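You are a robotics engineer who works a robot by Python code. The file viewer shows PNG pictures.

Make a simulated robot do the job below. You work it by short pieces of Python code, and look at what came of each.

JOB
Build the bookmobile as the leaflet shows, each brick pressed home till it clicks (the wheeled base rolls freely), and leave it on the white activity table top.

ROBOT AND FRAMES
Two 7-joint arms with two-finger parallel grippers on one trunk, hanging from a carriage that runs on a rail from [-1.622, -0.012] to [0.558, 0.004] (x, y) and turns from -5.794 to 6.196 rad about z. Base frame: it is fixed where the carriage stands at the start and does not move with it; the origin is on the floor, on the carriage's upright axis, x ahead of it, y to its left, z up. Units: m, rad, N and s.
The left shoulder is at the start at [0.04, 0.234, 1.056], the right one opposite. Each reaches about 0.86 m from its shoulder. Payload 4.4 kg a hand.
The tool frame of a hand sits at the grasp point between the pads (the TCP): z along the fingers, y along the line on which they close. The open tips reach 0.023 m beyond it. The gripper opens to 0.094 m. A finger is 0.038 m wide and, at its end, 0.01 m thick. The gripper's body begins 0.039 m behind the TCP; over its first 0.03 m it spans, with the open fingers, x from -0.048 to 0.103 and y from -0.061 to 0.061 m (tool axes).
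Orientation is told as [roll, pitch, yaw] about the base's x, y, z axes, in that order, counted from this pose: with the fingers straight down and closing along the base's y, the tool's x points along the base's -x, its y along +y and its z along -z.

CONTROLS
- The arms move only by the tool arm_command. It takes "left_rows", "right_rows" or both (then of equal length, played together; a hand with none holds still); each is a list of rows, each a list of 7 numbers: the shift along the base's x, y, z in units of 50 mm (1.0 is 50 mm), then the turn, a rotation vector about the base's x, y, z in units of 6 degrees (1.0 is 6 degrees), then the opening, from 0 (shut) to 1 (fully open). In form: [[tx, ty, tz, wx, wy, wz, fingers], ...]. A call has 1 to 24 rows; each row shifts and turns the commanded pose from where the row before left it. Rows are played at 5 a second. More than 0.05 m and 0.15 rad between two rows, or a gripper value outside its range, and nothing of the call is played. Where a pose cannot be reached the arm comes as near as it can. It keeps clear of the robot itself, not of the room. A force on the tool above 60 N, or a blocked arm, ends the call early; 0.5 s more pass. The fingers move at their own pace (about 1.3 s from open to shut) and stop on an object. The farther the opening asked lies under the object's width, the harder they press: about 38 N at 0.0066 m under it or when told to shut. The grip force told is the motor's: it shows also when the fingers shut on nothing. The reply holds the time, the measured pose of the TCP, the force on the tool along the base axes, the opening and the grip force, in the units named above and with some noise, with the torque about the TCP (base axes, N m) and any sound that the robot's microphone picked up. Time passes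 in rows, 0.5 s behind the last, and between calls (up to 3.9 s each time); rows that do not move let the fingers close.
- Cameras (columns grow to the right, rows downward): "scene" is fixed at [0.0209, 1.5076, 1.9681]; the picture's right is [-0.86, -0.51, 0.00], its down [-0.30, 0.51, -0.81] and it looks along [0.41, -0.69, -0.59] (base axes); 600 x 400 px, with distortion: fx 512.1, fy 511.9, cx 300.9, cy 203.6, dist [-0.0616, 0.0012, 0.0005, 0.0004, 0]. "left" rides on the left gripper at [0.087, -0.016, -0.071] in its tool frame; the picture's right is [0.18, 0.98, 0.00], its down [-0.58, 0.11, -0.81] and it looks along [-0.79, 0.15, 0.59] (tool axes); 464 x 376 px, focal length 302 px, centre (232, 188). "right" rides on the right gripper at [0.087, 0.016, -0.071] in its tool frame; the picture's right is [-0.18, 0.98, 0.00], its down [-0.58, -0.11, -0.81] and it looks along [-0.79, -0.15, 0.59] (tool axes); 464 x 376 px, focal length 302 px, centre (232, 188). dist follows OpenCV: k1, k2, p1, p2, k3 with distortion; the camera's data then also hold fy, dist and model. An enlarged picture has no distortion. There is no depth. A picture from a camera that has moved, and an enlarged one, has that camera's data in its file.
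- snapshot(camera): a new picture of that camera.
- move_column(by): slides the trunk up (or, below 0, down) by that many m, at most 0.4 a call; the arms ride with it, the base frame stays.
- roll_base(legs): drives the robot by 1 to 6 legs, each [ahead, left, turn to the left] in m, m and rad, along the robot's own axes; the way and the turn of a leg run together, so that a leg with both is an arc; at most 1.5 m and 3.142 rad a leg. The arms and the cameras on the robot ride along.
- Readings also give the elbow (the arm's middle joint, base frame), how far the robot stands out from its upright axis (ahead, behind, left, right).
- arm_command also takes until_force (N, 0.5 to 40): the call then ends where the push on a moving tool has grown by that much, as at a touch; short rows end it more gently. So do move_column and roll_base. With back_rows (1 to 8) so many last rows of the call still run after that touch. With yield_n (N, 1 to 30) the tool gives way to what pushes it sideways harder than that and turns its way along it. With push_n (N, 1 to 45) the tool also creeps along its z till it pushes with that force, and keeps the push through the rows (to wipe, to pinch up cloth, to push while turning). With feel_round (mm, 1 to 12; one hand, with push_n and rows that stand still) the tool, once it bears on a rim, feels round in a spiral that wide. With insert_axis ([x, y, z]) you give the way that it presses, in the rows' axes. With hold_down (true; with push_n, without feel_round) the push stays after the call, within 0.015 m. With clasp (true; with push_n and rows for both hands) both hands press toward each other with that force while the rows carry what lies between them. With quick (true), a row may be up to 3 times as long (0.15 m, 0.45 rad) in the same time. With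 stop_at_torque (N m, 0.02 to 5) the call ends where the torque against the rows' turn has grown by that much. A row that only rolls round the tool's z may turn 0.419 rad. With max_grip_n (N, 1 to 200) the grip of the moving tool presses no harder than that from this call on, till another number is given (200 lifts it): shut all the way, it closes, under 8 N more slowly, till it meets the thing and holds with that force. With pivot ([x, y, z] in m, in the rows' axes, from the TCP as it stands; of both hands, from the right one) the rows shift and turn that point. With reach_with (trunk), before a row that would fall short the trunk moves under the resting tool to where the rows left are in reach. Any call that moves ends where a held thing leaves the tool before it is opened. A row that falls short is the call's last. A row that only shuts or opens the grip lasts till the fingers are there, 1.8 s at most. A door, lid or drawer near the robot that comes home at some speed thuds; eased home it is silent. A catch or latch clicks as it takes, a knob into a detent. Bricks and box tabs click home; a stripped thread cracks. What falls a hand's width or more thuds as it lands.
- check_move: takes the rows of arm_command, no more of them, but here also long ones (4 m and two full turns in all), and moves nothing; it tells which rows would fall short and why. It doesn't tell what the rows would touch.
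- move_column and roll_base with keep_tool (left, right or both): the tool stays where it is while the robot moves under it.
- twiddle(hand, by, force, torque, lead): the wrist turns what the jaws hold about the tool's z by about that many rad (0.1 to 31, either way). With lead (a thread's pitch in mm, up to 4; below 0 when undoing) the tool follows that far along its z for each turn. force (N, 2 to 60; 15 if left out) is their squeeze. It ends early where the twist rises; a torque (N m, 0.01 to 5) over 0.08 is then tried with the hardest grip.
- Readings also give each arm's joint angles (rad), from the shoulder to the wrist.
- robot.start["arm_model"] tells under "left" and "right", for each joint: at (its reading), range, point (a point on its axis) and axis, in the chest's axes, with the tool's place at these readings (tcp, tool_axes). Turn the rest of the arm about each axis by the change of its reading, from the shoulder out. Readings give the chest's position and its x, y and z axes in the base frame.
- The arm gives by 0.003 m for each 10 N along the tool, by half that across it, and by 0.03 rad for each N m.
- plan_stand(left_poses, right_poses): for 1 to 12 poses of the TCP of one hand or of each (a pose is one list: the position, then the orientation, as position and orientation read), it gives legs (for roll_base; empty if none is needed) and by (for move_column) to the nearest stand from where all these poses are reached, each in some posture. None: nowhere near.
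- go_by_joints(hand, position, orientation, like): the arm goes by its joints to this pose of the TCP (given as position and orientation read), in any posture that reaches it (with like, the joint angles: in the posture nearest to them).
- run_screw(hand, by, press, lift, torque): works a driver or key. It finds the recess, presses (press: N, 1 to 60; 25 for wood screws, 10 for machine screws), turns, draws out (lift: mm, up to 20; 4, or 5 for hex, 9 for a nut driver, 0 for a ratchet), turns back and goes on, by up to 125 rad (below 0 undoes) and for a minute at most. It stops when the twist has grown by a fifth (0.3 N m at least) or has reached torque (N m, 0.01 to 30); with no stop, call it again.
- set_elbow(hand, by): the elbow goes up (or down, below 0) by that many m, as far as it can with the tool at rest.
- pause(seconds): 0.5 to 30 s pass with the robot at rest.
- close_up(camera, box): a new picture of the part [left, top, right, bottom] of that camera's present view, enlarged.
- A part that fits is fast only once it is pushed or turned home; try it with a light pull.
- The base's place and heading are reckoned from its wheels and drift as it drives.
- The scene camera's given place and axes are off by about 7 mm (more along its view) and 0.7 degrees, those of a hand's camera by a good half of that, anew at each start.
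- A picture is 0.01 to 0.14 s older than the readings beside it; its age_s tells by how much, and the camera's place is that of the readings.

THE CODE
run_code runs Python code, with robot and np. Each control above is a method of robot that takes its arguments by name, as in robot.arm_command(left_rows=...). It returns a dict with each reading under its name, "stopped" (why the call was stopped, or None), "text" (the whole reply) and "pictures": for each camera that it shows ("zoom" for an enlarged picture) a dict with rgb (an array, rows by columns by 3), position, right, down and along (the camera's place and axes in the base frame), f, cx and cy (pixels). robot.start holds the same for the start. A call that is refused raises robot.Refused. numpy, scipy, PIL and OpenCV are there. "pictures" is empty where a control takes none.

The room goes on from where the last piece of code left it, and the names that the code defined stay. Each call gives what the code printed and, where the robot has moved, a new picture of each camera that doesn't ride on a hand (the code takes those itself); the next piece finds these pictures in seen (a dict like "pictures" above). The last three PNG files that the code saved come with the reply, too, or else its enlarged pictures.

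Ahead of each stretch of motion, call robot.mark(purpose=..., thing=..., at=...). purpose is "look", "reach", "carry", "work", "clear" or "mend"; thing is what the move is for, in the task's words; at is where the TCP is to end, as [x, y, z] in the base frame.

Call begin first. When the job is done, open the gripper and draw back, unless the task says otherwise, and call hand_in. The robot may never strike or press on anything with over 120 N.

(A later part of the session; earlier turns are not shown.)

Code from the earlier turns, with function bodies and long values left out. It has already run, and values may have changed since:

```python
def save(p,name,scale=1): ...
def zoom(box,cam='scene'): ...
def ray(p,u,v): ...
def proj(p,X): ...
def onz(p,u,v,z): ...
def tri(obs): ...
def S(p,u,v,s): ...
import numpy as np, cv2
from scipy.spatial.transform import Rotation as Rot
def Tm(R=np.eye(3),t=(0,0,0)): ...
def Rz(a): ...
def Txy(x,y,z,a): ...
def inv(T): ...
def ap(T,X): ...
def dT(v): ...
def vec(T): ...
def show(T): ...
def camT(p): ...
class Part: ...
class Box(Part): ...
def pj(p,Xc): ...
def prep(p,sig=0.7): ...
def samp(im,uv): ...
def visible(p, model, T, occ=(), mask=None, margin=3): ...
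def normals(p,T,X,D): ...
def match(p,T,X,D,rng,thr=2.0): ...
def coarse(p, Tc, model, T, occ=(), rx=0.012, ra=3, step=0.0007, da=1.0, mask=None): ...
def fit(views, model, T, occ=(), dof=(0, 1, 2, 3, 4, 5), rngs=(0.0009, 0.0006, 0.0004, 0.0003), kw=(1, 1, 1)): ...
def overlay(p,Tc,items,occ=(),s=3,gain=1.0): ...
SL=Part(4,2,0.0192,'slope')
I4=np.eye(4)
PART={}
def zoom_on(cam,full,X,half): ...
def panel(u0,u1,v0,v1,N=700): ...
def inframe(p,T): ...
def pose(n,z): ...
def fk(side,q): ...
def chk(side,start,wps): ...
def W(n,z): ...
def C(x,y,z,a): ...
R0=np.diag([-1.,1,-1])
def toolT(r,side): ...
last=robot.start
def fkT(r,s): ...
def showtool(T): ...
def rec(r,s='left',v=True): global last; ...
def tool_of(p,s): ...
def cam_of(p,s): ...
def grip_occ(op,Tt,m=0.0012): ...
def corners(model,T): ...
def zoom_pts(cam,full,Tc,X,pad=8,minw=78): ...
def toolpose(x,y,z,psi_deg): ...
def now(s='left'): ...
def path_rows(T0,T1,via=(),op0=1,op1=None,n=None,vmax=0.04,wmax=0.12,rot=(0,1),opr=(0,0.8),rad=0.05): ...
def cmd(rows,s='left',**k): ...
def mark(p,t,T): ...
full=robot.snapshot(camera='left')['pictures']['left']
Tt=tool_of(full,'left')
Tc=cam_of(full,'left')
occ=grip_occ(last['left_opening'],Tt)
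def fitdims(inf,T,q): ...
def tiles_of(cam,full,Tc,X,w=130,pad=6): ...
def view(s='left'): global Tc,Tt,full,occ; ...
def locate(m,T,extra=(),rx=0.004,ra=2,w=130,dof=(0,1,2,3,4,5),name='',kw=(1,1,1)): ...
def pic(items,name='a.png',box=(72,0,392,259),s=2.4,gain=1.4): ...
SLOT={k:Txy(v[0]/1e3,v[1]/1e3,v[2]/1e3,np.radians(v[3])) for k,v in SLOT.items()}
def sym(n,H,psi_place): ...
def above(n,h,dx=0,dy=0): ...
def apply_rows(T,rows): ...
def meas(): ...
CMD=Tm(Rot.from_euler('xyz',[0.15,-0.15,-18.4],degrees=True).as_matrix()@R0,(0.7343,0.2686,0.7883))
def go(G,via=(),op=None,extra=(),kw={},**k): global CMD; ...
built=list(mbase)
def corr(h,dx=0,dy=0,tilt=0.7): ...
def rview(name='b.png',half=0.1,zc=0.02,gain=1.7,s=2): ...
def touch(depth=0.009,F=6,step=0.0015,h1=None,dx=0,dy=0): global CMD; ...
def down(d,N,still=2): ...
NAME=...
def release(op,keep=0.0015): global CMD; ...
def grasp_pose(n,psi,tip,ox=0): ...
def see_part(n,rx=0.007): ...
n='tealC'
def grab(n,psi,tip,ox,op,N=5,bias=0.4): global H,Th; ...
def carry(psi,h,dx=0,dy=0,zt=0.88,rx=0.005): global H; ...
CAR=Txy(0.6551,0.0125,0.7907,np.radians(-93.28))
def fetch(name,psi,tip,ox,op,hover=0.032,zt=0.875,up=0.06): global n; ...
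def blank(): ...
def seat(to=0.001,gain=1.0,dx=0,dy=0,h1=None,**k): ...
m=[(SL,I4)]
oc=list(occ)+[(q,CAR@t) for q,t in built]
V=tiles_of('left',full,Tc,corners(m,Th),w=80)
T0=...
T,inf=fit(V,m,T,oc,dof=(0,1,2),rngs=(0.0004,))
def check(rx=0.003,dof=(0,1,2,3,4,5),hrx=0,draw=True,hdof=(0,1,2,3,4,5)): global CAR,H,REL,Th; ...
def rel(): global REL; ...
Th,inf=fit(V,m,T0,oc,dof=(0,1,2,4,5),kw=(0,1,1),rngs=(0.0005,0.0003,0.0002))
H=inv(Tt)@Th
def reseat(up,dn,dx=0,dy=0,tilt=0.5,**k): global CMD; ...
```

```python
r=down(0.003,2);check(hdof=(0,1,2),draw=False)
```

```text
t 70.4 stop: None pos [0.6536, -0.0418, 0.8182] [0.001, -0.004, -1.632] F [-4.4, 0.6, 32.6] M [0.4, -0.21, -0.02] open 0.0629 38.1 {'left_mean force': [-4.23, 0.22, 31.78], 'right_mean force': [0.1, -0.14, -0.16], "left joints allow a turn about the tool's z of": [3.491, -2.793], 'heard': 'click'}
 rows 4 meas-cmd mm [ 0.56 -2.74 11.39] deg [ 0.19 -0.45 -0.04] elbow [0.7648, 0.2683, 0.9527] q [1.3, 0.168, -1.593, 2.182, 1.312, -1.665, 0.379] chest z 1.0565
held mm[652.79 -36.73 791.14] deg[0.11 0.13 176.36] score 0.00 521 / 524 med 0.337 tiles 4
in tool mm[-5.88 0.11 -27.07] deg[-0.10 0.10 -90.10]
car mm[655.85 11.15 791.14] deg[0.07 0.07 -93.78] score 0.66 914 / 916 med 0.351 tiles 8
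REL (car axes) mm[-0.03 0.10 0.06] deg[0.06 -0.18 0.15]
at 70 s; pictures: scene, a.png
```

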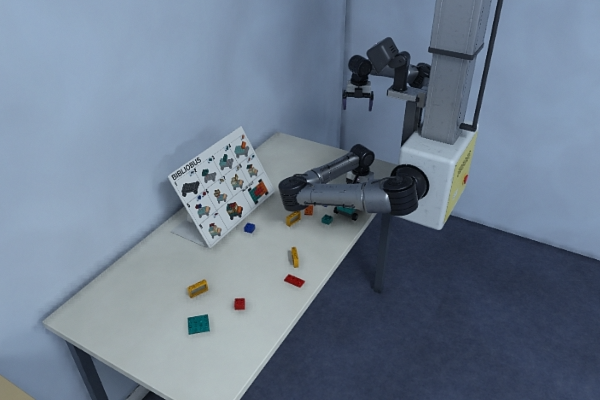

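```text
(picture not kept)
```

```python
release(0.79)
fetch('red',-57,0.007,0.0,0.53)
```

```text
t 71.5 stop: None pos [0.6535, -0.0419, 0.816] [-0.003, -0.007, -1.63] F [-0.6, 0.5, 0.0] M [0.01, -0.03, 0.0] open 0.075 0.0 {"left joints allow a turn about the tool's z of": [3.316, -2.618]}
t 76.6 stop: None pos [0.7497, 0.6434, 0.8121] [0.001, 0.0, -0.989] F [1.0, 0.1, 0.3] M [-0.01, -0.02, 0.03] open 0.05 0.0 {"left joints allow a turn about the tool's z of": [1.92, -3.84]}
 rows 24 meas-cmd mm [ 1.16 -1.91 -1.13] deg [ 0.06 -0.04  0.14] elbow [0.4333, 0.6096, 1.0526] q [1.112, 1.581, -1.347, 1.573, 1.574, -1.333, -0.991] chest z 1.0561
red mm[744.31 643.09 757.48] deg[-0.09 0.24 -146.99] score 0.67 584 / 586 med 0.302 tiles 2
shift [-3.  -1.9 -0.5]
at 77 s; pictures: scene, a.png
```

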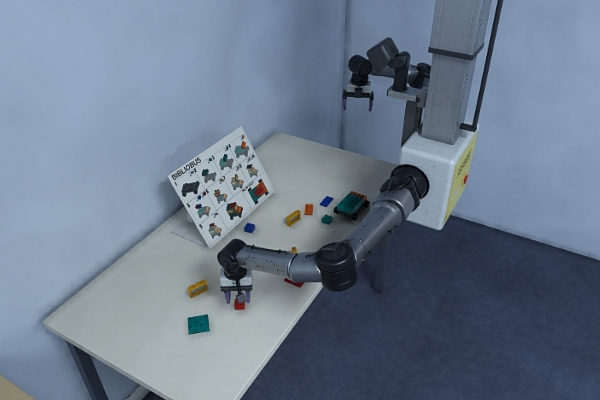

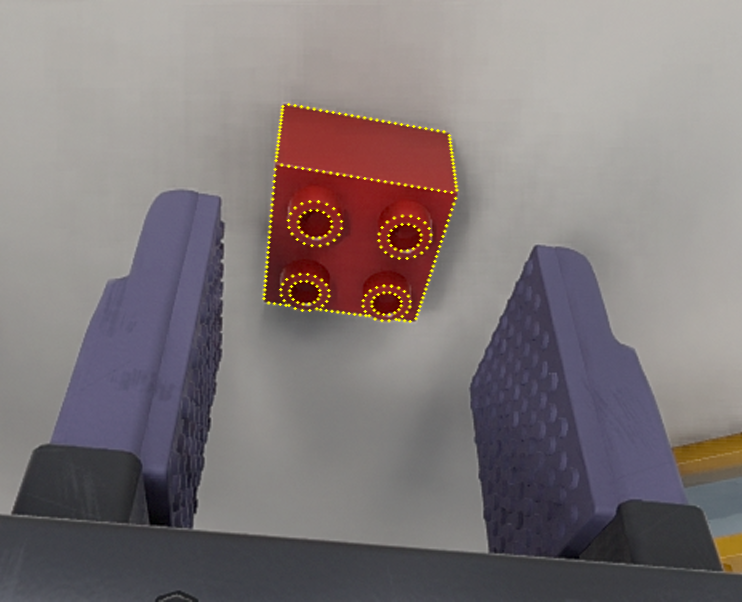

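```python
grab(n,-57,0.0075,0.001,0.45)
assert abs(last['left_opening']-0.0306)<0.002
carry(-93,0.009,zt=0.89)
```

```text
t 78.9 stop: None pos [0.7475, 0.6418, 0.7883] [0.001, 0.0, -0.989] F [-0.3, -0.1, 0.0] M [0.05, 0.03, -0.01] open 0.0309 37.2 {'left_mean force': [0.0, -0.1, 0.09], 'right_mean force': [-0.12, 0.08, 0.11], "left joints allow a turn about the tool's z of": [1.92, -4.014]}
 rows 7 meas-cmd mm [ 1.24 -1.42 -1.1 ] deg [ 0.05 -0.02  0.3 ] elbow [0.4358, 0.6117, 1.0444] q [1.073, 1.567, -1.374, 1.56, 1.571, -1.267, -0.99] chest z 1.0561
held mm[745.57 643.68 757.73] deg[0.07 0.18 -146.86] score 0.60 368 / 372 med 0.297 tiles 2
in tool mm[-1.67 0.21 -29.09] deg[0.13 0.15 -90.14]
mm[658.70 57.25 848.48] deg[-0.08 0.20 -93.64]
t 83.4 stop: None pos [0.6586, 0.0557, 0.8468] [0.0, 0.002, -1.63] F [-0.2, -0.1, -0.5] M [-0.02, -0.02, -0.01] open 0.0309 38.1 {"left joints allow a turn about the tool's z of": [3.316, -2.793]}
 rows 21 meas-cmd mm [ 0.36 -1.43 -1.81] deg [-0.13 -0.06  0.23] elbow [0.7496, 0.371, 0.9873] q [1.365, 0.449, -1.543, 2.393, 1.4, -1.663, 0.309] chest z 1.0559
held mm[659.72 58.01 817.86] deg[0.00 -0.02 -93.66] score 0.00 367 / 369 med 0.365 tiles 2
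in tool mm[-2.05 0.09 -28.67] deg[0.04 -0.05 -0.23]
car mm[656.87 13.44 788.84] deg[0.10 0.13 -93.59] score 0.42 1336 / 1356 med 0.332 tiles 6
REL (car axes) mm[3.27 0.11 9.72] deg[-0.09 -0.15 -0.07]
at 83 s; pictures: scene, a.png
```

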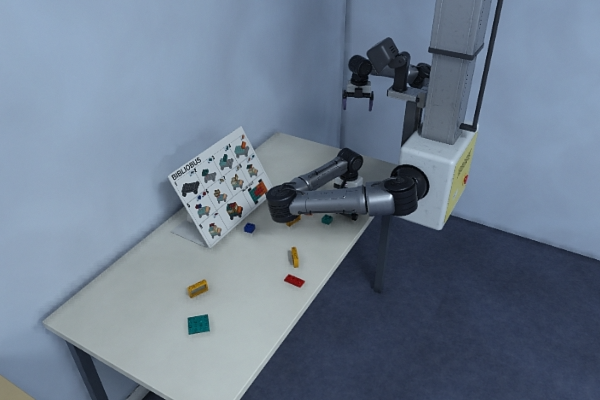

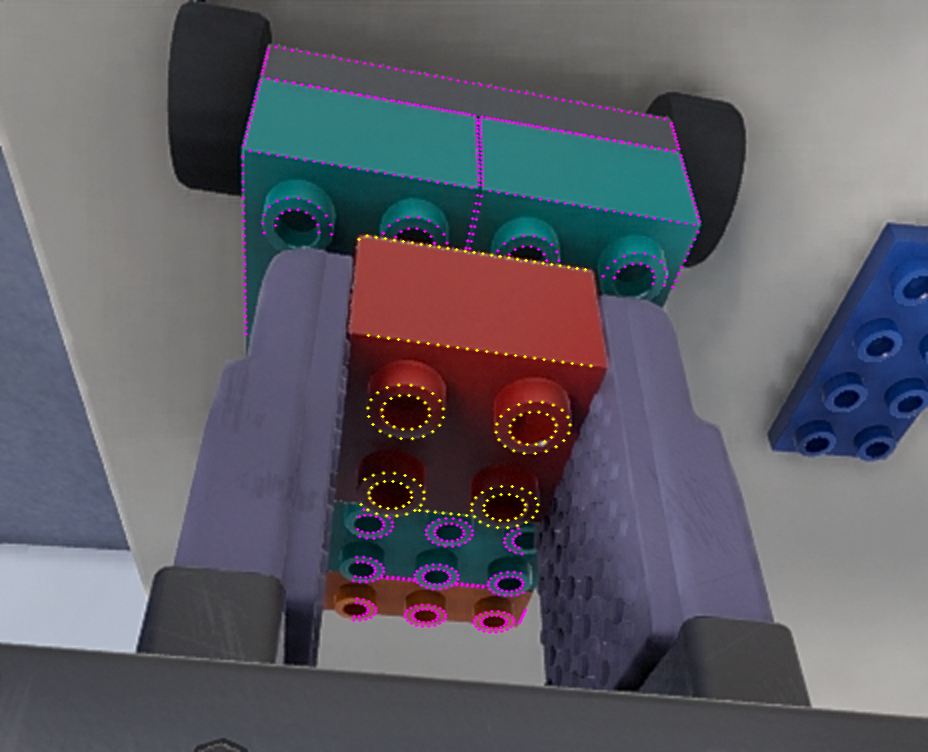

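```python
m=[(PART[n],I4)];V=tiles_of('left',full,Tc,corners(m,Th),w=78)
for kw in[(1,1,1),(0,1,1),(0,0,1)]:
    T,inf=fit(V,m,Th,grip_occ(0.033,Tt,0.0002),kw=kw,rngs=(0.0005,0.0003,0.0002));print(kw,inf['med'],show(Tm(R0)@inv(Tt)@T))
Th=Th@Tm(t=(0.0002,0.00005,-0.0002));H=inv(Tt)@Th
go(corr(0.0056),n=2);check(hdof=None,draw=False)
```

```text
(1, 1, 1) 0.44 mm[-2.04 0.03 -28.65] deg[-0.10 -0.18 -0.21]
(0, 1, 1) 0.295 mm[-2.02 0.11 -28.69] deg[0.05 -0.17 -0.19]
(0, 0, 1) 0.272 mm[-1.97 0.13 -28.73] deg[0.06 -0.20 -0.21]
t 84.1 stop: None pos [0.6599, 0.0597, 0.8421] [0.0, 0.0, -1.63] F [0.9, 0.1, -0.9] M [-0.01, -0.01, -0.01] open 0.0309 38.6 {"left joints allow a turn about the tool's z of": [3.316, -2.793]}
 rows 2 meas-cmd mm [ 0.85 -1.32 -2.23] deg [-0.29 -0.02  0.12] elbow [0.7444, 0.3756, 0.9836] q [1.356, 0.464, -1.552, 2.398, 1.384, -1.658, 0.3] chest z 1.0559
in tool mm[-1.85 0.14 -28.87] deg[0.04 -0.05 -0.23]
car mm[656.66 12.38 789.80] deg[0.19 0.26 -93.70] score 0.62 1280 / 1292 med 0.312 tiles 6
REL (car axes) mm[-0.69 -0.17 4.47] deg[-0.12 -0.27 -0.05]
at 84 s; pictures: scene, a.png
```

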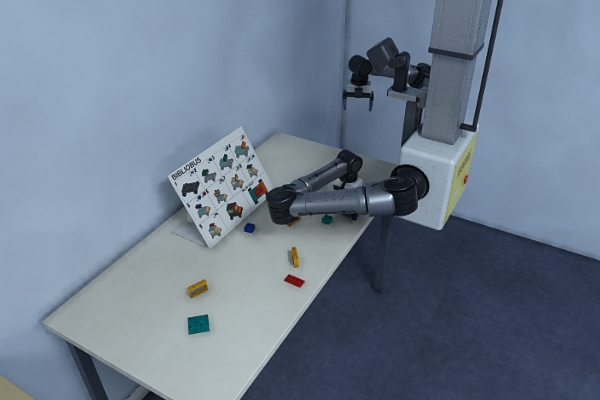

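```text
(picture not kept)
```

```python
seat(dx=0.0001,hdof=None,draw=False)
```

```text
t 85.4 stop: None pos [0.6608, 0.0579, 0.8428] [0.004, 0.003, -1.633] F [-2.3, 0.2, 9.0] M [-0.04, 0.16, -0.01] open 0.0309 37.8 {'left_mean force': [-0.92, 0.42, 8.38], 'right_mean force': [-0.36, -0.54, 0.1], "left joints allow a turn about the tool's z of": [3.316, -2.793]}
 rows 6 meas-cmd mm [ 1.66 -1.17  1.39] deg [-0.31 -0.13 -0.01] elbow [0.7461, 0.3718, 0.9824] q [1.356, 0.461, -1.553, 2.393, 1.381, -1.662, 0.297] chest z 1.056
in tool mm[-1.85 0.14 -28.87] deg[0.04 -0.05 -0.23]
car mm[655.96 13.33 790.16] deg[0.20 0.26 -93.65] score 0.66 1252 / 1264 med 0.308 tiles 6
REL (car axes) mm[-0.24 1.56 3.69] deg[0.04 -0.10 -0.07]
at 86 s; pictures: scene, a.png
```

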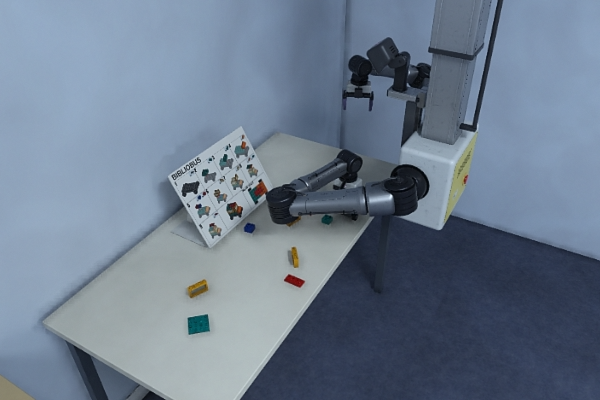

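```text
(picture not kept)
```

```python
def slide(up=0.0005,over=0.0003,**k):
    G=corr(REL[2,3]+up,dy=-np.sign(REL[1,3])*over,tilt=0.3);go(G,n=2,extra=[[0,0,0,0,0,0,0]]*2);check(**k)
slide(hdof=None,draw=False)
```

```text
t 86.5 stop: None pos [0.6596, 0.0572, 0.84] [0.008, 0.005, -1.63] F [2.6, -0.3, 5.6] M [-0.02, -0.07, 0.0] open 0.0309 38.1 {'left_mean force': [2.56, -0.19, 6.65], 'right_mean force': [-0.45, 0.44, 0.35], "left joints allow a turn about the tool's z of": [3.316, -2.793]}
 rows 4 meas-cmd mm [ 2.04 -1.72 -0.53] deg [-0.29 -0.4  -0.  ] elbow [0.7449, 0.3713, 0.9811] q [1.354, 0.457, -1.559, 2.4, 1.372, -1.665, 0.307] chest z 1.0558
in tool mm[-1.85 0.14 -28.87] deg[0.04 -0.05 -0.23]
car mm[655.89 13.03 791.44] deg[0.22 0.18 -93.70] score 0.56 1259 / 1272 med 0.301 tiles 6
REL (car axes) mm[0.29 -0.00 2.44] deg[0.30 0.01 -0.03]
at 87 s; pictures: scene, a.png
```

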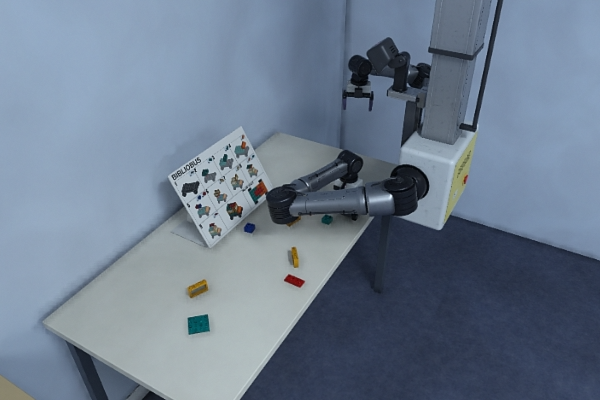

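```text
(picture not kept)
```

```python
def release(op,keep=3):
    global CMD
    d=max(0,(last['left_mean force'][2]-keep)*0.00031)
    mark('clear',NAME[n],meas())
    rows=[[0,0,d/2/0.05,0,0,0,0]]*2+[[0,0,0,0,0,0,op]]
    cmd(rows);CMD=apply_rows(CMD,rows);built.append((PART[n],SLOT[n]))
    e=(meas()-CMD)[:3,3];print('meas-cmd',(e*1e3).round(2));CMD[:3,3]+=0.6*e
r=down(0.007,4);check(hdof=(0,1,2));rview(s=1.5,zc=0.03);
```

```text
t 87.8 stop: None pos [0.6585, 0.0582, 0.838] [0.006, 0.003, -1.633] F [0.1, -0.3, 14.7] M [-0.04, 0.03, 0.04] open 0.0309 37.6 {'left_mean force': [0.85, -0.19, 14.01], 'right_mean force': [-0.26, -0.51, -0.03], "left joints allow a turn about the tool's z of": [3.316, -2.793], 'heard': 'click'}
 rows 6 meas-cmd mm [ 1.57 -1.17  3.42] deg [-0.38 -0.28 -0.09] elbow [0.7438, 0.373, 0.9766] q [1.347, 0.459, -1.562, 2.398, 1.363, -1.66, 0.304] chest z 1.0549
held mm[658.96 60.67 809.14] deg[0.42 0.11 -93.72] score 0.00 331 / 336 med 0.391 tiles 2
in tool mm[-1.87 0.13 -28.84] deg[0.04 -0.05 -0.21]
car mm[656.00 13.01 790.08] deg[0.23 0.11 -93.67] score 0.57 1321 / 1331 med 0.322 tiles 6
REL (car axes) mm[0.21 -0.02 -0.24] deg[0.19 -0.00 -0.05]
at 88 s; pictures: scene, a.png, b.png
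```

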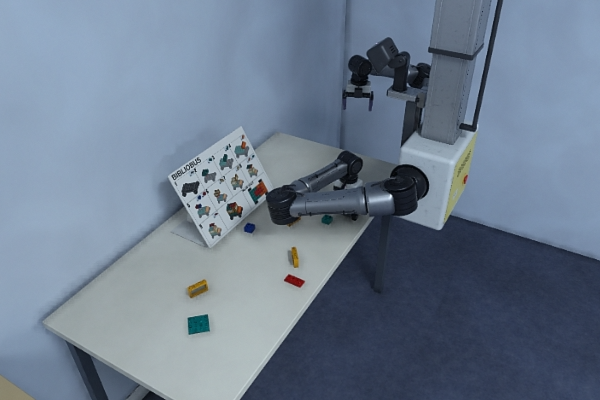

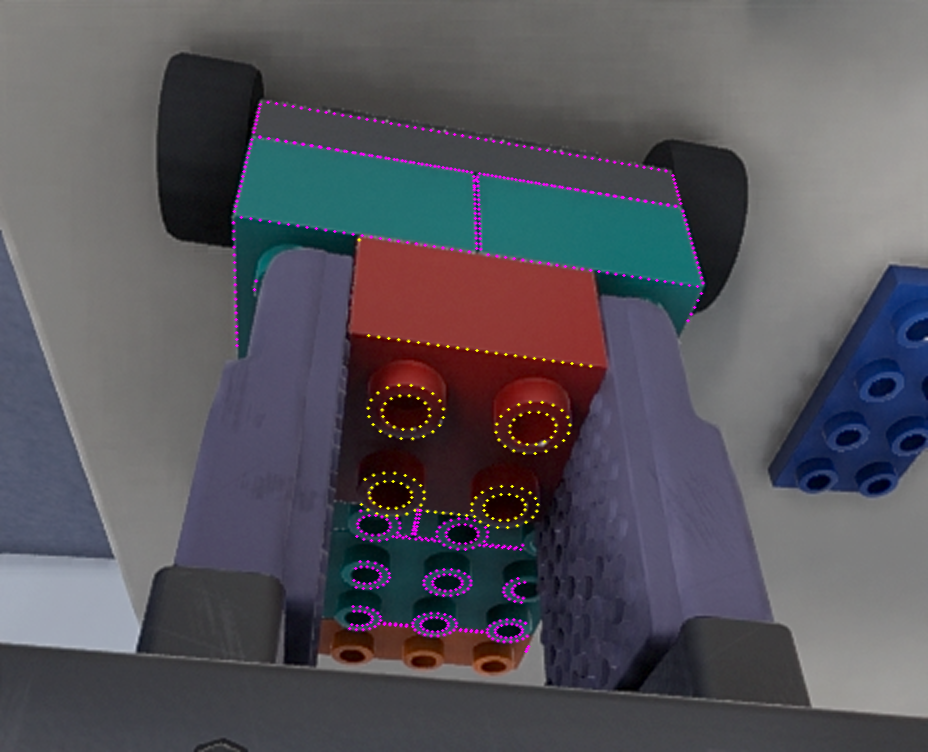

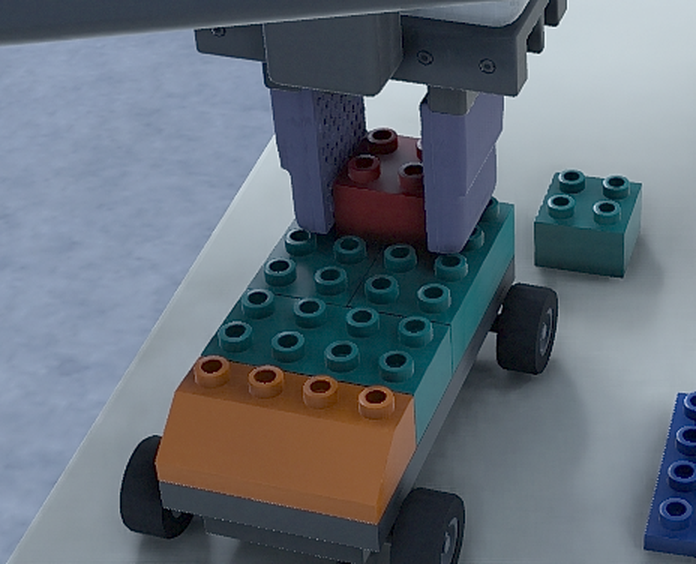

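```python
release(0.45)
fetch('blue',-80,0.0075,0.0055,0.51)
```

```text
t 89.0 stop: None pos [0.6587, 0.0579, 0.839] [0.002, 0.004, -1.627] F [0.7, 0.4, 6.0] M [-0.08, 0.12, 0.0] open 0.0416 0.1 {"left joints allow a turn about the tool's z of": [3.316, -2.793]}
meas-cmd [ 1.06 -0.73  1.  ]
t 92.2 stop: None pos [0.9352, 0.3101, 0.8116] [0.0, -0.005, -1.398] F [0.0, -0.1, 0.0] M [-0.01, 0.01, -0.01] open 0.0481 0.0 {"left joints allow a turn about the tool's z of": [2.269, -3.665]}
 rows 14 meas-cmd mm [ 0.06 -0.65 -1.61] deg [-0.23 -0.05  0.15] elbow [0.6676, 0.4941, 0.9954] q [1.339, 0.852, -1.447, 1.552, 1.422, -1.513, -0.698] chest z 1.0543
blue mm[933.46 313.93 758.37] deg[0.07 -0.25 8.60] score 0.71 655 / 659 med 0.302 tiles 2
shift [-0.7 -1.8  0.4]
at 92 s; pictures: scene, a.png
```

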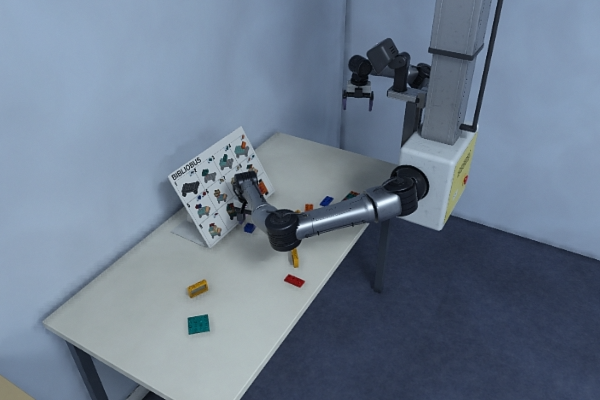

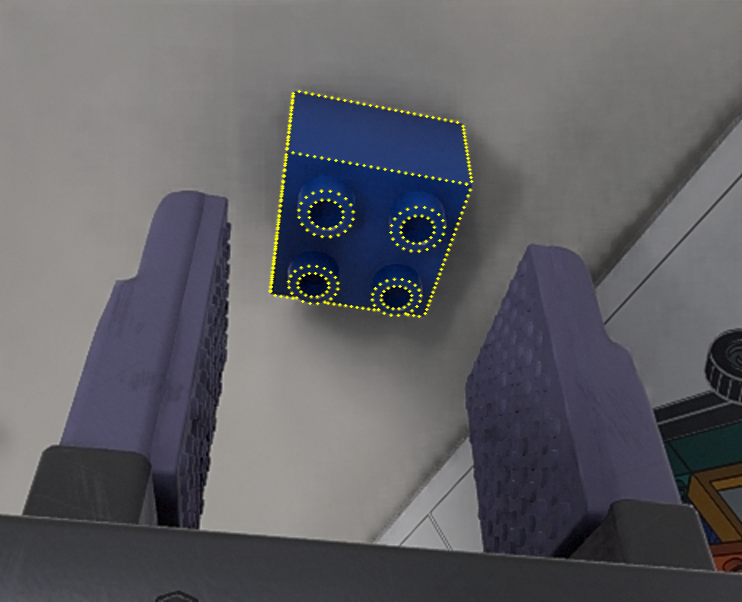

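```python
grab(n,-80,0.0075,0.005,0.45,bias=0.6)
assert abs(last['left_opening']-0.0306)<0.002
carry(-93,0.029,dx=0.001,zt=0.9)
```

```text
t 93.9 stop: None pos [0.9354, 0.3086, 0.788] [-0.001, -0.004, -1.417] F [-0.6, -0.6, -0.5] M [0.04, -0.01, 0.03] open 0.0302 38.4 {'left_mean force': [0.2, 0.07, 0.34], 'right_mean force': [0.21, 0.32, 0.04], "left joints allow a turn about the tool's z of": [2.269, -3.665]}
 rows 7 meas-cmd mm [ 0.65 -0.44 -1.32] deg [-0.25  0.03  0.18] elbow [0.668, 0.4958, 0.9835] q [1.302, 0.846, -1.456, 1.541, 1.4, -1.477, -0.717] chest z 1.0543
held mm[933.91 314.79 759.37] deg[0.06 -0.28 8.72] score 0.56 417 / 420 med 0.372 tiles 2
in tool mm[-4.71 0.26 -30.06] deg[0.30 -0.35 89.98]
mm[656.27 23.32 868.39] deg[-0.12 -0.20 -93.65]
t 97.5 stop: None pos [0.6565, 0.0215, 0.867] [0.001, -0.005, -1.627] F [-0.3, 0.2, 0.3] M [-0.01, -0.01, 0.01] open 0.0302 37.9 {"left joints allow a turn about the tool's z of": [3.316, -2.618]}
 rows 16 meas-cmd mm [-0.85 -1.28 -1.56] deg [-0.1  -0.17  0.4 ] elbow [0.7639, 0.3314, 0.9992] q [1.403, 0.342, -1.518, 2.344, 1.45, -1.674, 0.37] chest z 1.0563
held mm[654.86 27.42 836.80] deg[0.44 0.33 -93.12] score 0.00 413 / 416 med 0.492 tiles 2
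in tool mm[-5.02 0.20 -29.82] deg[0.39 0.62 0.16]
car mm[655.10 13.55 790.89] deg[0.22 0.18 -93.42] score 0.64 643 / 644 med 0.365 tiles 4
REL (car axes) mm[2.02 -0.89 26.67] deg[0.22 0.15 0.30]
at 97 s; pictures: scene, a.png
```

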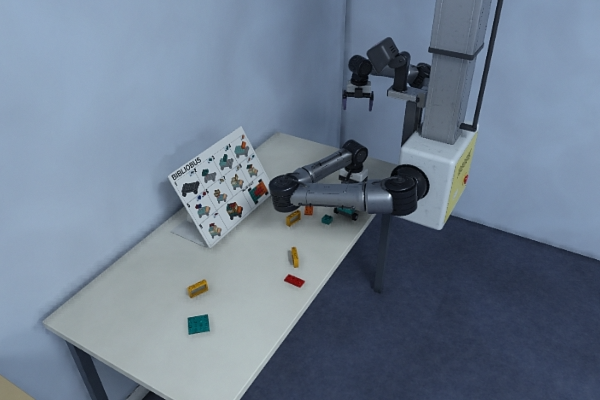

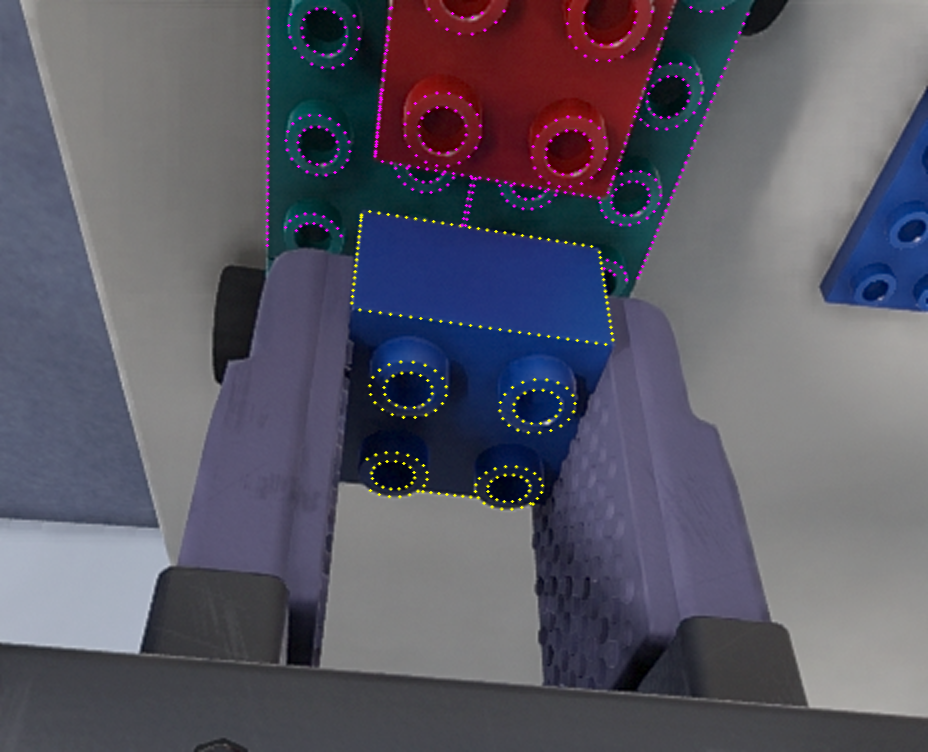

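```python
go(corr(0.0058,dx=0.0008),n=5);check(hdof=None,draw=False)
```

```text
t 99.0 stop: None pos [0.6595, 0.0233, 0.8457] [0.001, -0.007, -1.638] F [-0.3, 0.1, 0.4] M [-0.02, -0.01, -0.03] open 0.0302 38.1 {"left joints allow a turn about the tool's z of": [3.316, -2.618]}
 rows 5 meas-cmd mm [ 1.41 -0.39 -2.22] deg [-0.05 -0.36  0.1 ] elbow [0.7607, 0.3358, 0.982] q [1.368, 0.354, -1.559, 2.334, 1.389, -1.655, 0.339] chest z 1.0563
in tool mm[-5.02 0.20 -29.82] deg[0.39 0.62 0.16]
car mm[656.25 14.65 790.70] deg[0.33 0.16 -93.44] score 0.65 868 / 873 med 0.408 tiles 6
REL (car axes) mm[0.50 1.64 5.12] deg[0.18 0.20 -0.24]
at 99 s; pictures: scene, a.png
```

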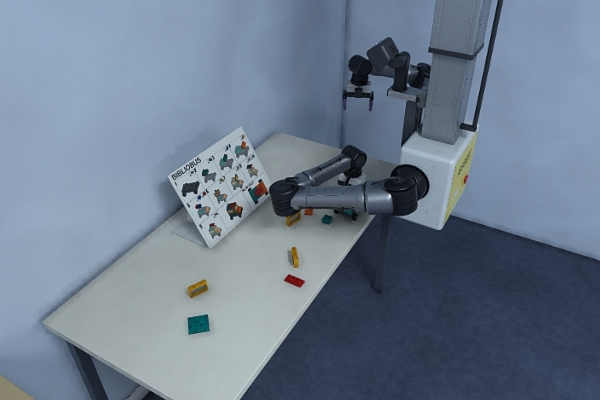

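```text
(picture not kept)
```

```python
seat(gain=0.85,hdof=None,draw=False)
```

```text
t 100.3 stop: None pos [0.6564, 0.0229, 0.8432] [-0.004, -0.014, -1.628] F [0.8, -0.4, 3.1] M [0.01, -0.04, 0.03] open 0.0302 37.9 {'left_mean force': [-0.49, 0.09, 4.08], 'right_mean force': [-0.32, 0.32, 0.08], "left joints allow a turn about the tool's z of": [3.316, -2.618]}
 rows 6 meas-cmd mm [ 0.36 -1.61  0.3 ] deg [-0.25 -0.18  0.37] elbow [0.7563, 0.3372, 0.9822] q [1.361, 0.356, -1.56, 2.339, 1.384, -1.649, 0.351] chest z 1.0563
in tool mm[-5.02 0.20 -29.82] deg[0.39 0.62 0.16]
car mm[656.07 13.05 791.96] deg[0.18 0.17 -93.26] score 0.61 848 / 850 med 0.432 tiles 6
REL (car axes) mm[0.03 0.02 3.15] deg[0.02 -0.12 0.01]
at 100 s; pictures: scene, a.png
```

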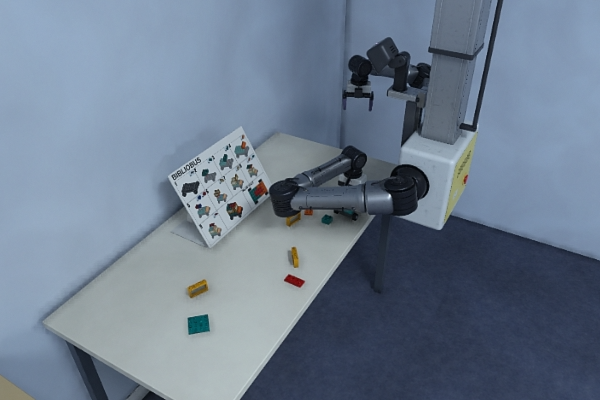

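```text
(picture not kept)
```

```python
r=down(0.009,5);check(hdof=(0,1,2),draw=False);rview(s=1.5,zc=0.03);
```

```text
t 101.8 stop: None pos [0.658, 0.0247, 0.8392] [-0.004, -0.009, -1.628] F [-1.9, 0.1, 19.3] M [0.22, -0.02, 0.07] open 0.0302 38.1 {'left_mean force': [-3.04, 0.37, 19.67], 'right_mean force': [-0.1, -0.25, -0.22], "left joints allow a turn about the tool's z of": [3.316, -2.793], 'heard': 'click'}
 rows 7 meas-cmd mm [ 0.98 -0.64  5.18] deg [-0.09 -0.23  0.38] elbow [0.7595, 0.3375, 0.9813] q [1.356, 0.356, -1.567, 2.335, 1.375, -1.649, 0.349] chest z 1.0564
held mm[656.57 29.65 810.59] deg[0.29 0.09 -93.33] score 0.00 298 / 299 med 0.455 tiles 2
in tool mm[-5.57 0.13 -29.34] deg[0.39 0.62 0.05]
car mm[655.75 13.19 791.04] deg[0.29 0.04 -93.28] score 0.62 836 / 840 med 0.455 tiles 6
REL (car axes) mm[-0.49 -0.02 0.34] deg[-0.00 0.04 -0.05]
at 102 s; pictures: scene, a.png, b.png
```

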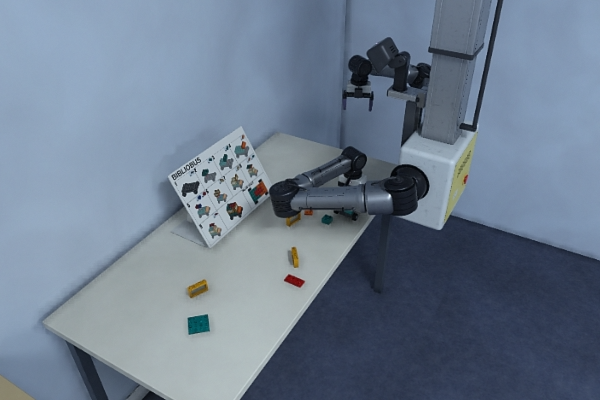

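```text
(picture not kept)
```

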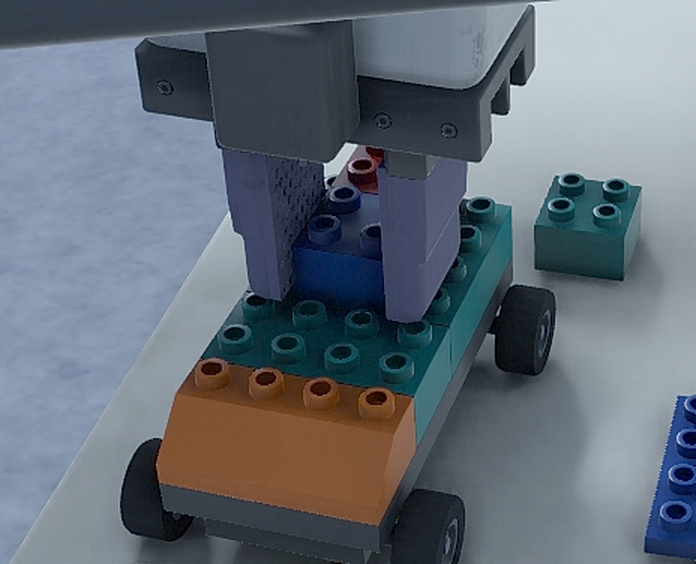

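```python
SLOT['winA'],SLOT['winC']=SLOT['winC'],SLOT['winA']
release(0.45)
fetch('winA',-13,0.0225,0.0,0.86,hover=0.05,zt=0.89)
```

```text
t 102.9 stop: None pos [0.6575, 0.0232, 0.8393] [-0.002, -0.007, -1.627] F [-1.0, 0.6, 2.1] M [0.05, -0.07, 0.0] open 0.0426 0.0 {"left joints allow a turn about the tool's z of": [3.316, -2.618]}
meas-cmd [ 0.88 -0.8  -0.79]
t 107.1 stop: None pos [0.8173, 0.1894, 0.8296] [0.001, -0.005, -0.224] F [0.5, -0.7, 0.0] M [0.02, 0.0, -0.01] open 0.0802 0.0 {"left joints allow a turn about the tool's z of": [4.014, -2.094]}
 rows 19 meas-cmd mm [-0.19 -1.85 -1.93] deg [-0.   -0.25  0.38] elbow [0.6773, 0.4833, 0.9888] q [1.319, 0.813, -1.454, 2.04, 1.382, -1.588, 0.997] chest z 1.0576
winA mm[816.19 193.21 758.02] deg[0.11 0.20 -103.71] score 0.67 1057 / 1063 med 0.386 tiles 4
shift [-0.9  1.4  0. ]
at 107 s; pictures: scene, a.png
```

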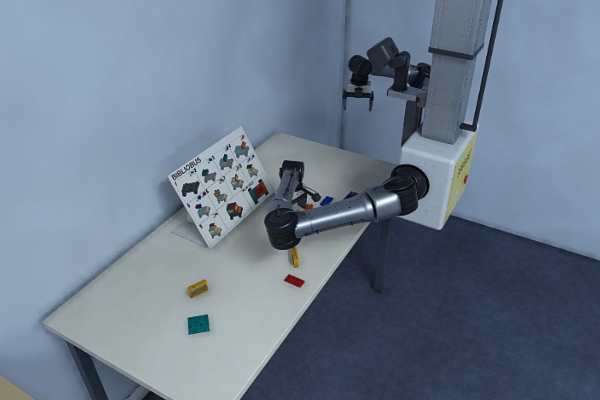

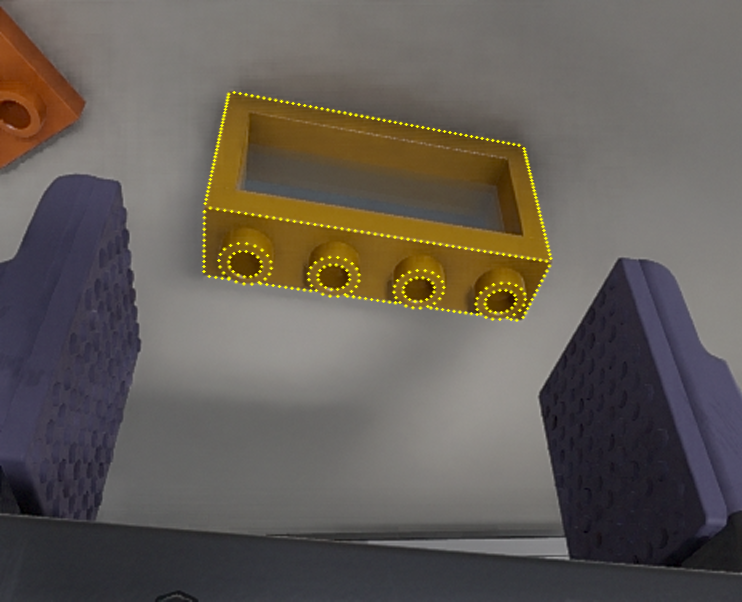

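```python
grab(n,-13,0.0228,0.0,0.79,bias=0.7)
assert abs(last['left_opening']-0.0622)<0.0025
carry(-3,0.029,dy=0.002,zt=0.92)
```

```text
t 109.4 stop: None pos [0.8163, 0.1922, 0.8036] [0.003, -0.004, -0.231] F [0.0, -0.2, 0.7] M [0.0, -0.03, -0.01] open 0.0629 37.6 {'left_mean force': [0.18, -0.18, 0.17], 'right_mean force': [-0.27, -0.37, 0.03], "left joints allow a turn about the tool's z of": [4.014, -2.094]}
 rows 7 meas-cmd mm [-0.72 -1.16 -2.27] deg [ 0.11 -0.22  0.45] elbow [0.6739, 0.4852, 0.979] q [1.276, 0.815, -1.475, 2.026, 1.333, -1.552, 0.977] chest z 1.0576
held mm[816.52 193.61 758.17] deg[-0.12 0.47 -103.46] score 0.61 660 / 662 med 0.349 tiles 4
in tool mm[0.54 0.35 -45.09] deg[-0.27 0.31 -90.17]
mm[682.31 43.54 884.48] deg[-0.27 -0.56 -3.12]
t 111.8 stop: None pos [0.6813, 0.0419, 0.8811] [0.0, -0.014, -0.052] F [0.7, -0.1, -0.7] M [-0.01, 0.0, -0.02] open 0.0629 37.8 {"left joints allow a turn about the tool's z of": [4.712, -1.047]}
 rows 10 meas-cmd mm [-0.51 -1.84 -2.9 ] deg [ 0.23 -0.18  0.13] elbow [0.7561, 0.3592, 1.0048] q [1.424, 0.421, -1.468, 2.325, 1.489, -1.695, 1.845] chest z 1.0544
held mm[683.24 41.68 837.03] deg[0.26 0.15 -93.26] score 0.00 660 / 661 med 0.359 tiles 4
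in tool mm[0.43 0.28 -45.04] deg[-0.38 0.21 -90.25]
car mm[657.11 14.16 790.59] deg[-0.24 0.16 -93.25] score 0.68 1001 / 1015 med 0.324 tiles 3
REL (car axes) mm[2.92 0.34 27.26] deg[0.50 -0.01 -0.02]
at 112 s; pictures: scene, a.png
```

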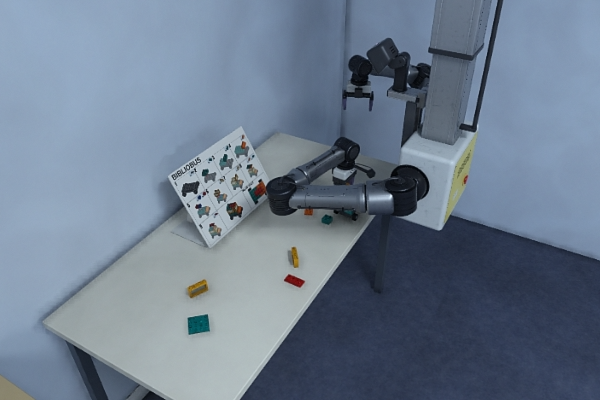

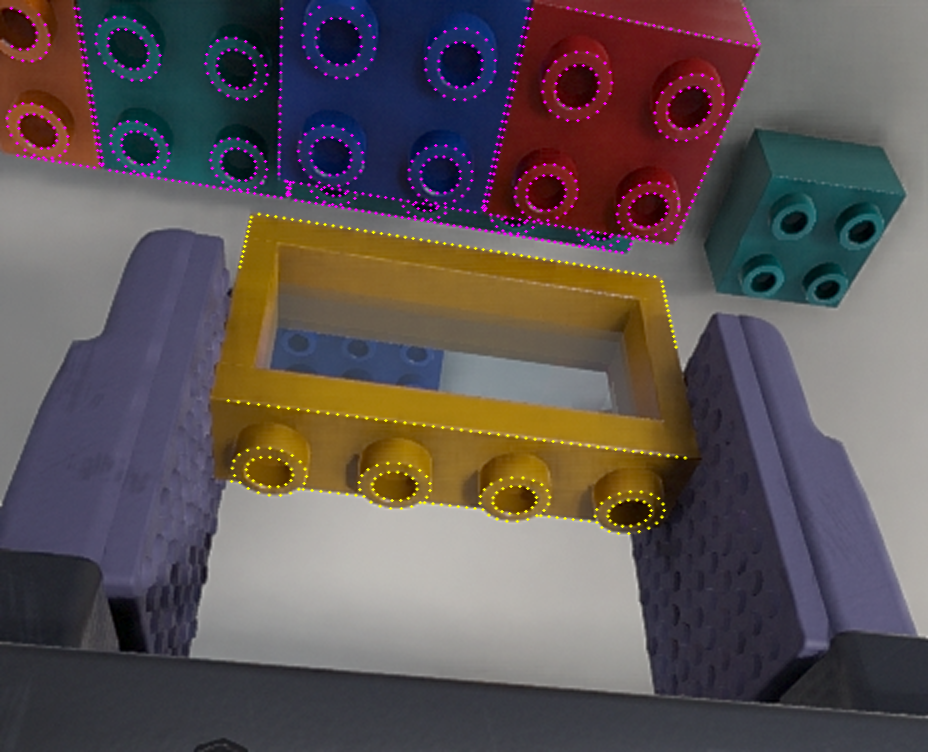

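```python
go(corr(0.0060,dx=0.0007,dy=0.0012),[corr(0.022,dx=0.0015,dy=0.002)[:3,3]],n=6,rad=0.002);check(hdof=None,draw=False)
```

```text
t 113.4 stop: None pos [0.6837, 0.0453, 0.8614] [-0.002, -0.011, -0.054] F [-0.2, 0.0, -0.2] M [0.01, 0.0, -0.02] open 0.0629 37.5 {"left joints allow a turn about the tool's z of": [4.712, -1.222]}
 rows 6 meas-cmd mm [-0.13 -0.97 -2.28] deg [ 0.17 -0.48  0.02] elbow [0.7532, 0.3648, 0.9956] q [1.391, 0.433, -1.503, 2.321, 1.433, -1.679, 1.829] chest z 1.0544
in tool mm[0.43 0.28 -45.04] deg[-0.38 0.21 -90.25]
car mm[656.49 14.34 788.86] deg[-0.16 0.25 -93.28] score 0.54 1662 / 1663 med 0.387 tiles 6
REL (car axes) mm[0.23 1.69 7.34] deg[0.50 -0.06 -0.04]
at 113 s; pictures: scene, a.png
```

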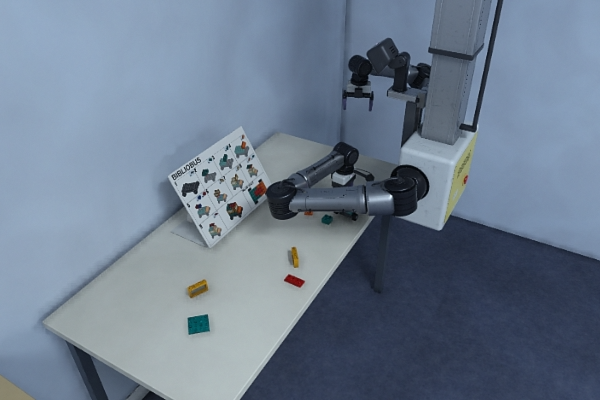

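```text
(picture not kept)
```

```python
seat(gain=0.95,hdof=None,draw=False)
```

```text
t 114.7 stop: None pos [0.6829, 0.0461, 0.8579] [0.001, -0.001, -0.052] F [0.5, 0.0, 4.3] M [-0.06, 0.02, -0.01] open 0.0629 37.7 {'left_mean force': [0.94, 0.24, 5.36], 'right_mean force': [-0.14, 0.04, -0.31], "left joints allow a turn about the tool's z of": [4.712, -1.222]}
 rows 6 meas-cmd mm [0.37 0.26 0.48] deg [ 0.2  -0.21  0.07] elbow [0.7481, 0.3662, 0.9878] q [1.379, 0.438, -1.508, 2.321, 1.429, -1.676, 1.824] chest z 1.0544
in tool mm[0.43 0.28 -45.04] deg[-0.38 0.21 -90.25]
car mm[656.50 15.93 789.87] deg[-0.19 0.19 -93.20] score 0.64 1657 / 1660 med 0.38 tiles 6
REL (car axes) mm[-0.19 0.32 2.72] deg[-0.14 -0.06 -0.04]
at 115 s; pictures: scene, a.png
```

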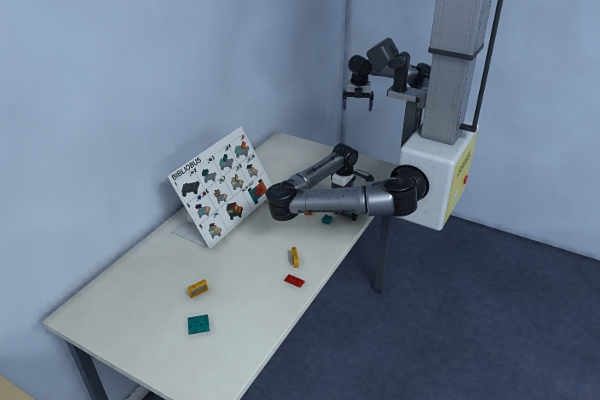

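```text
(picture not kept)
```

```python
r=down(0.008,5);check(hdof=(0,1,2),draw=False);rview(s=1.5,zc=0.035);
```

```text
t 116.2 stop: None pos [0.6823, 0.045, 0.8542] [0.001, -0.001, -0.052] F [-1.6, 0.1, 19.7] M [0.07, 0.08, 0.06] open 0.0629 37.4 {'left_mean force': [-1.5, -0.48, 19.96], 'right_mean force': [-0.02, -0.12, -0.25], "left joints allow a turn about the tool's z of": [4.887, -1.222], 'heard': 'click'}
 rows 7 meas-cmd mm [ 0.7  -0.87  5.22] deg [ 0.29 -0.2   0.06] elbow [0.7498, 0.3618, 0.9876] q [1.374, 0.433, -1.513, 2.318, 1.422, -1.674, 1.826] chest z 1.0544
held mm[683.84 45.61 809.07] deg[-0.37 0.29 -93.35] score 0.00 523 / 524 med 0.448 tiles 4
in tool mm[0.38 0.26 -44.96] deg[-0.38 0.21 -90.33]
car mm[657.72 14.94 790.03] deg[-0.22 0.21 -93.23] score 0.70 1622 / 1629 med 0.377 tiles 6
REL (car axes) mm[-0.16 0.28 -0.18] deg[-0.15 0.08 -0.12]
at 116 s; pictures: scene, a.png, b.png
```

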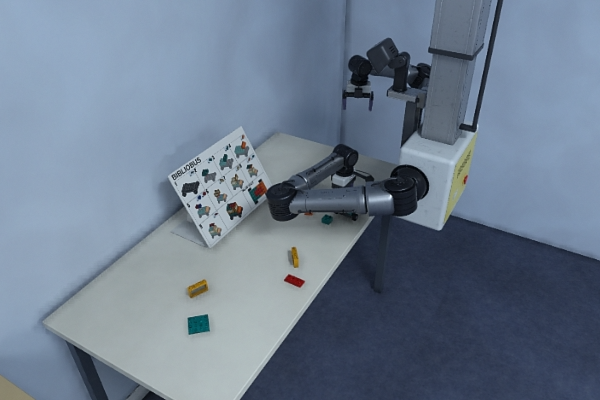

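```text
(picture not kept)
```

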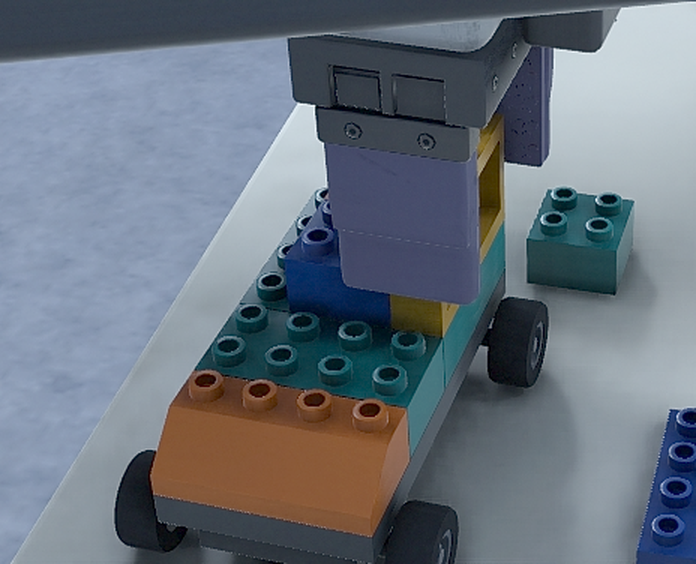

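```python
release(0.79)
CMD[2,3]-=0.001
fetch('winC',-23,0.0228,0.0,0.86,hover=0.05,zt=0.89)
```

```text
t 117.4 stop: None pos [0.6828, 0.0457, 0.8524] [0.001, -0.001, -0.052] F [0.0, 0.4, -0.6] M [0.02, -0.01, 0.01] open 0.0739 0.0 {"left joints allow a turn about the tool's z of": [4.887, -1.222]}
meas-cmd [ 0.27  0.2  -1.32]
t 122.3 stop: None pos [0.8971, 0.6651, 0.8315] [-0.001, -0.006, -0.394] F [-0.8, 0.8, 0.7] M [0.02, 0.0, 0.0] open 0.0798 0.0 {"left joints allow a turn about the tool's z of": [2.269, -3.491]}
 rows 23 meas-cmd mm [ 0.35 -1.55  0.31] deg [-0.14 -0.28  0.46] elbow [0.5862, 0.5614, 1.0174] q [1.326, 1.136, -1.356, 0.911, 1.497, -1.496, -0.623] chest z 1.0564
winC mm[896.75 664.82 758.11] deg[0.11 0.25 -113.83] score 0.70 1079 / 1083 med 0.383 tiles 4
shift [ 0.2 -1.8  0.1]
at 122 s; pictures: scene, a.png
```

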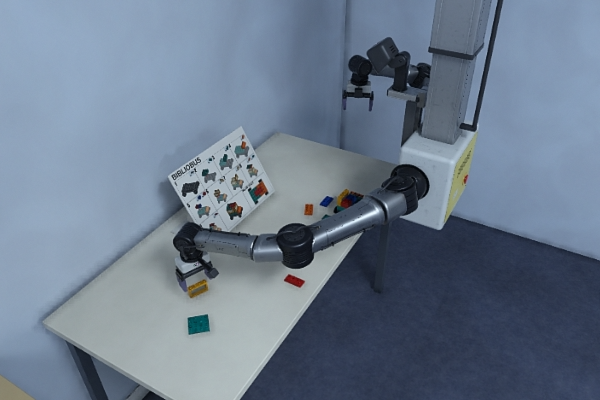

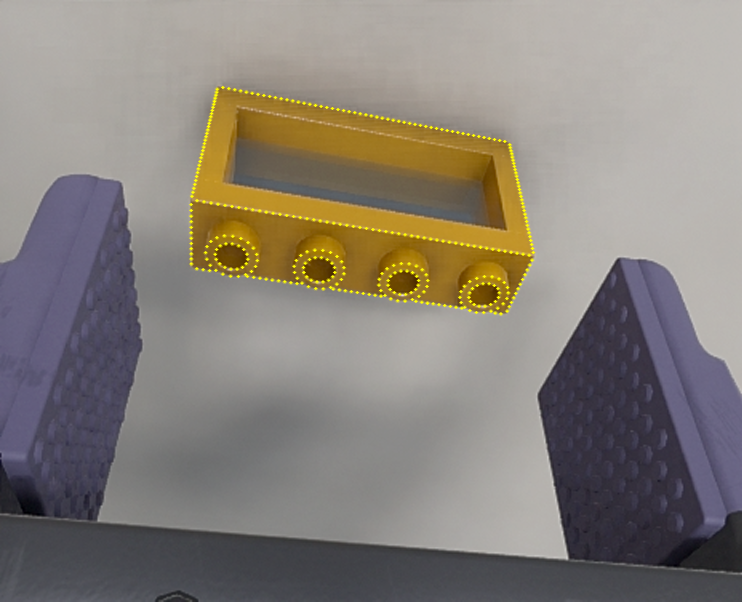

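```python
grab(n,-23,0.0228,0.0,0.79,bias=0.5)
assert abs(last['left_opening']-0.0622)<0.0025
carry(-3,0.030,dy=-0.0015,zt=0.93)
```

```text
t 124.6 stop: None pos [0.8966, 0.6649, 0.8039] [0.0, -0.005, -0.41] F [0.3, 0.2, -0.4] M [0.0, -0.02, -0.03] open 0.0626 37.7 {'left_mean force': [0.15, 0.0, -0.09], 'right_mean force': [-0.33, -0.14, -0.09], "left joints allow a turn about the tool's z of": [2.269, -3.665]}
 rows 7 meas-cmd mm [-0.39 -0.32  0.24] deg [-0.1  -0.24  0.32] elbow [0.5893, 0.5592, 1.0061] q [1.274, 1.119, -1.353, 0.885, 1.504, -1.447, -0.648] chest z 1.0564
held mm[896.27 666.16 758.13] deg[-0.13 0.38 -113.59] score 0.62 663 / 666 med 0.311 tiles 4
in tool mm[-0.31 0.41 -46.32] deg[-0.36 0.38 -90.07]
mm[634.43 47.84 885.76] deg[-0.17 -0.13 -3.16]
t 129.7 stop: None pos [0.6342, 0.0463, 0.8862] [-0.003, -0.005, -0.051] F [-0.4, 0.1, -1.3] M [0.02, 0.0, -0.02] open 0.0626 37.1 {"left joints allow a turn about the tool's z of": [4.887, -0.873]}
 rows 24 meas-cmd mm [-1.33 -1.43  0.61] deg [-0.01 -0.17  0.24] elbow [0.7617, 0.3453, 1.0197] q [1.459, 0.386, -1.513, 2.454, 1.51, -1.66, 2.018] chest z 1.059
held mm[631.65 46.68 840.63] deg[-0.10 0.08 -93.16] score 0.00 661 / 662 med 0.324 tiles 4
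in tool mm[-0.60 0.27 -45.91] deg[-0.42 0.23 -90.23]
car mm[655.57 15.37 790.22] deg[-0.06 0.31 -93.17] score 0.65 1646 / 1704 med 0.364 tiles 6
REL (car axes) mm[1.79 -1.67 31.02] deg[-0.04 -0.23 0.01]
at 130 s; pictures: scene, a.png
```

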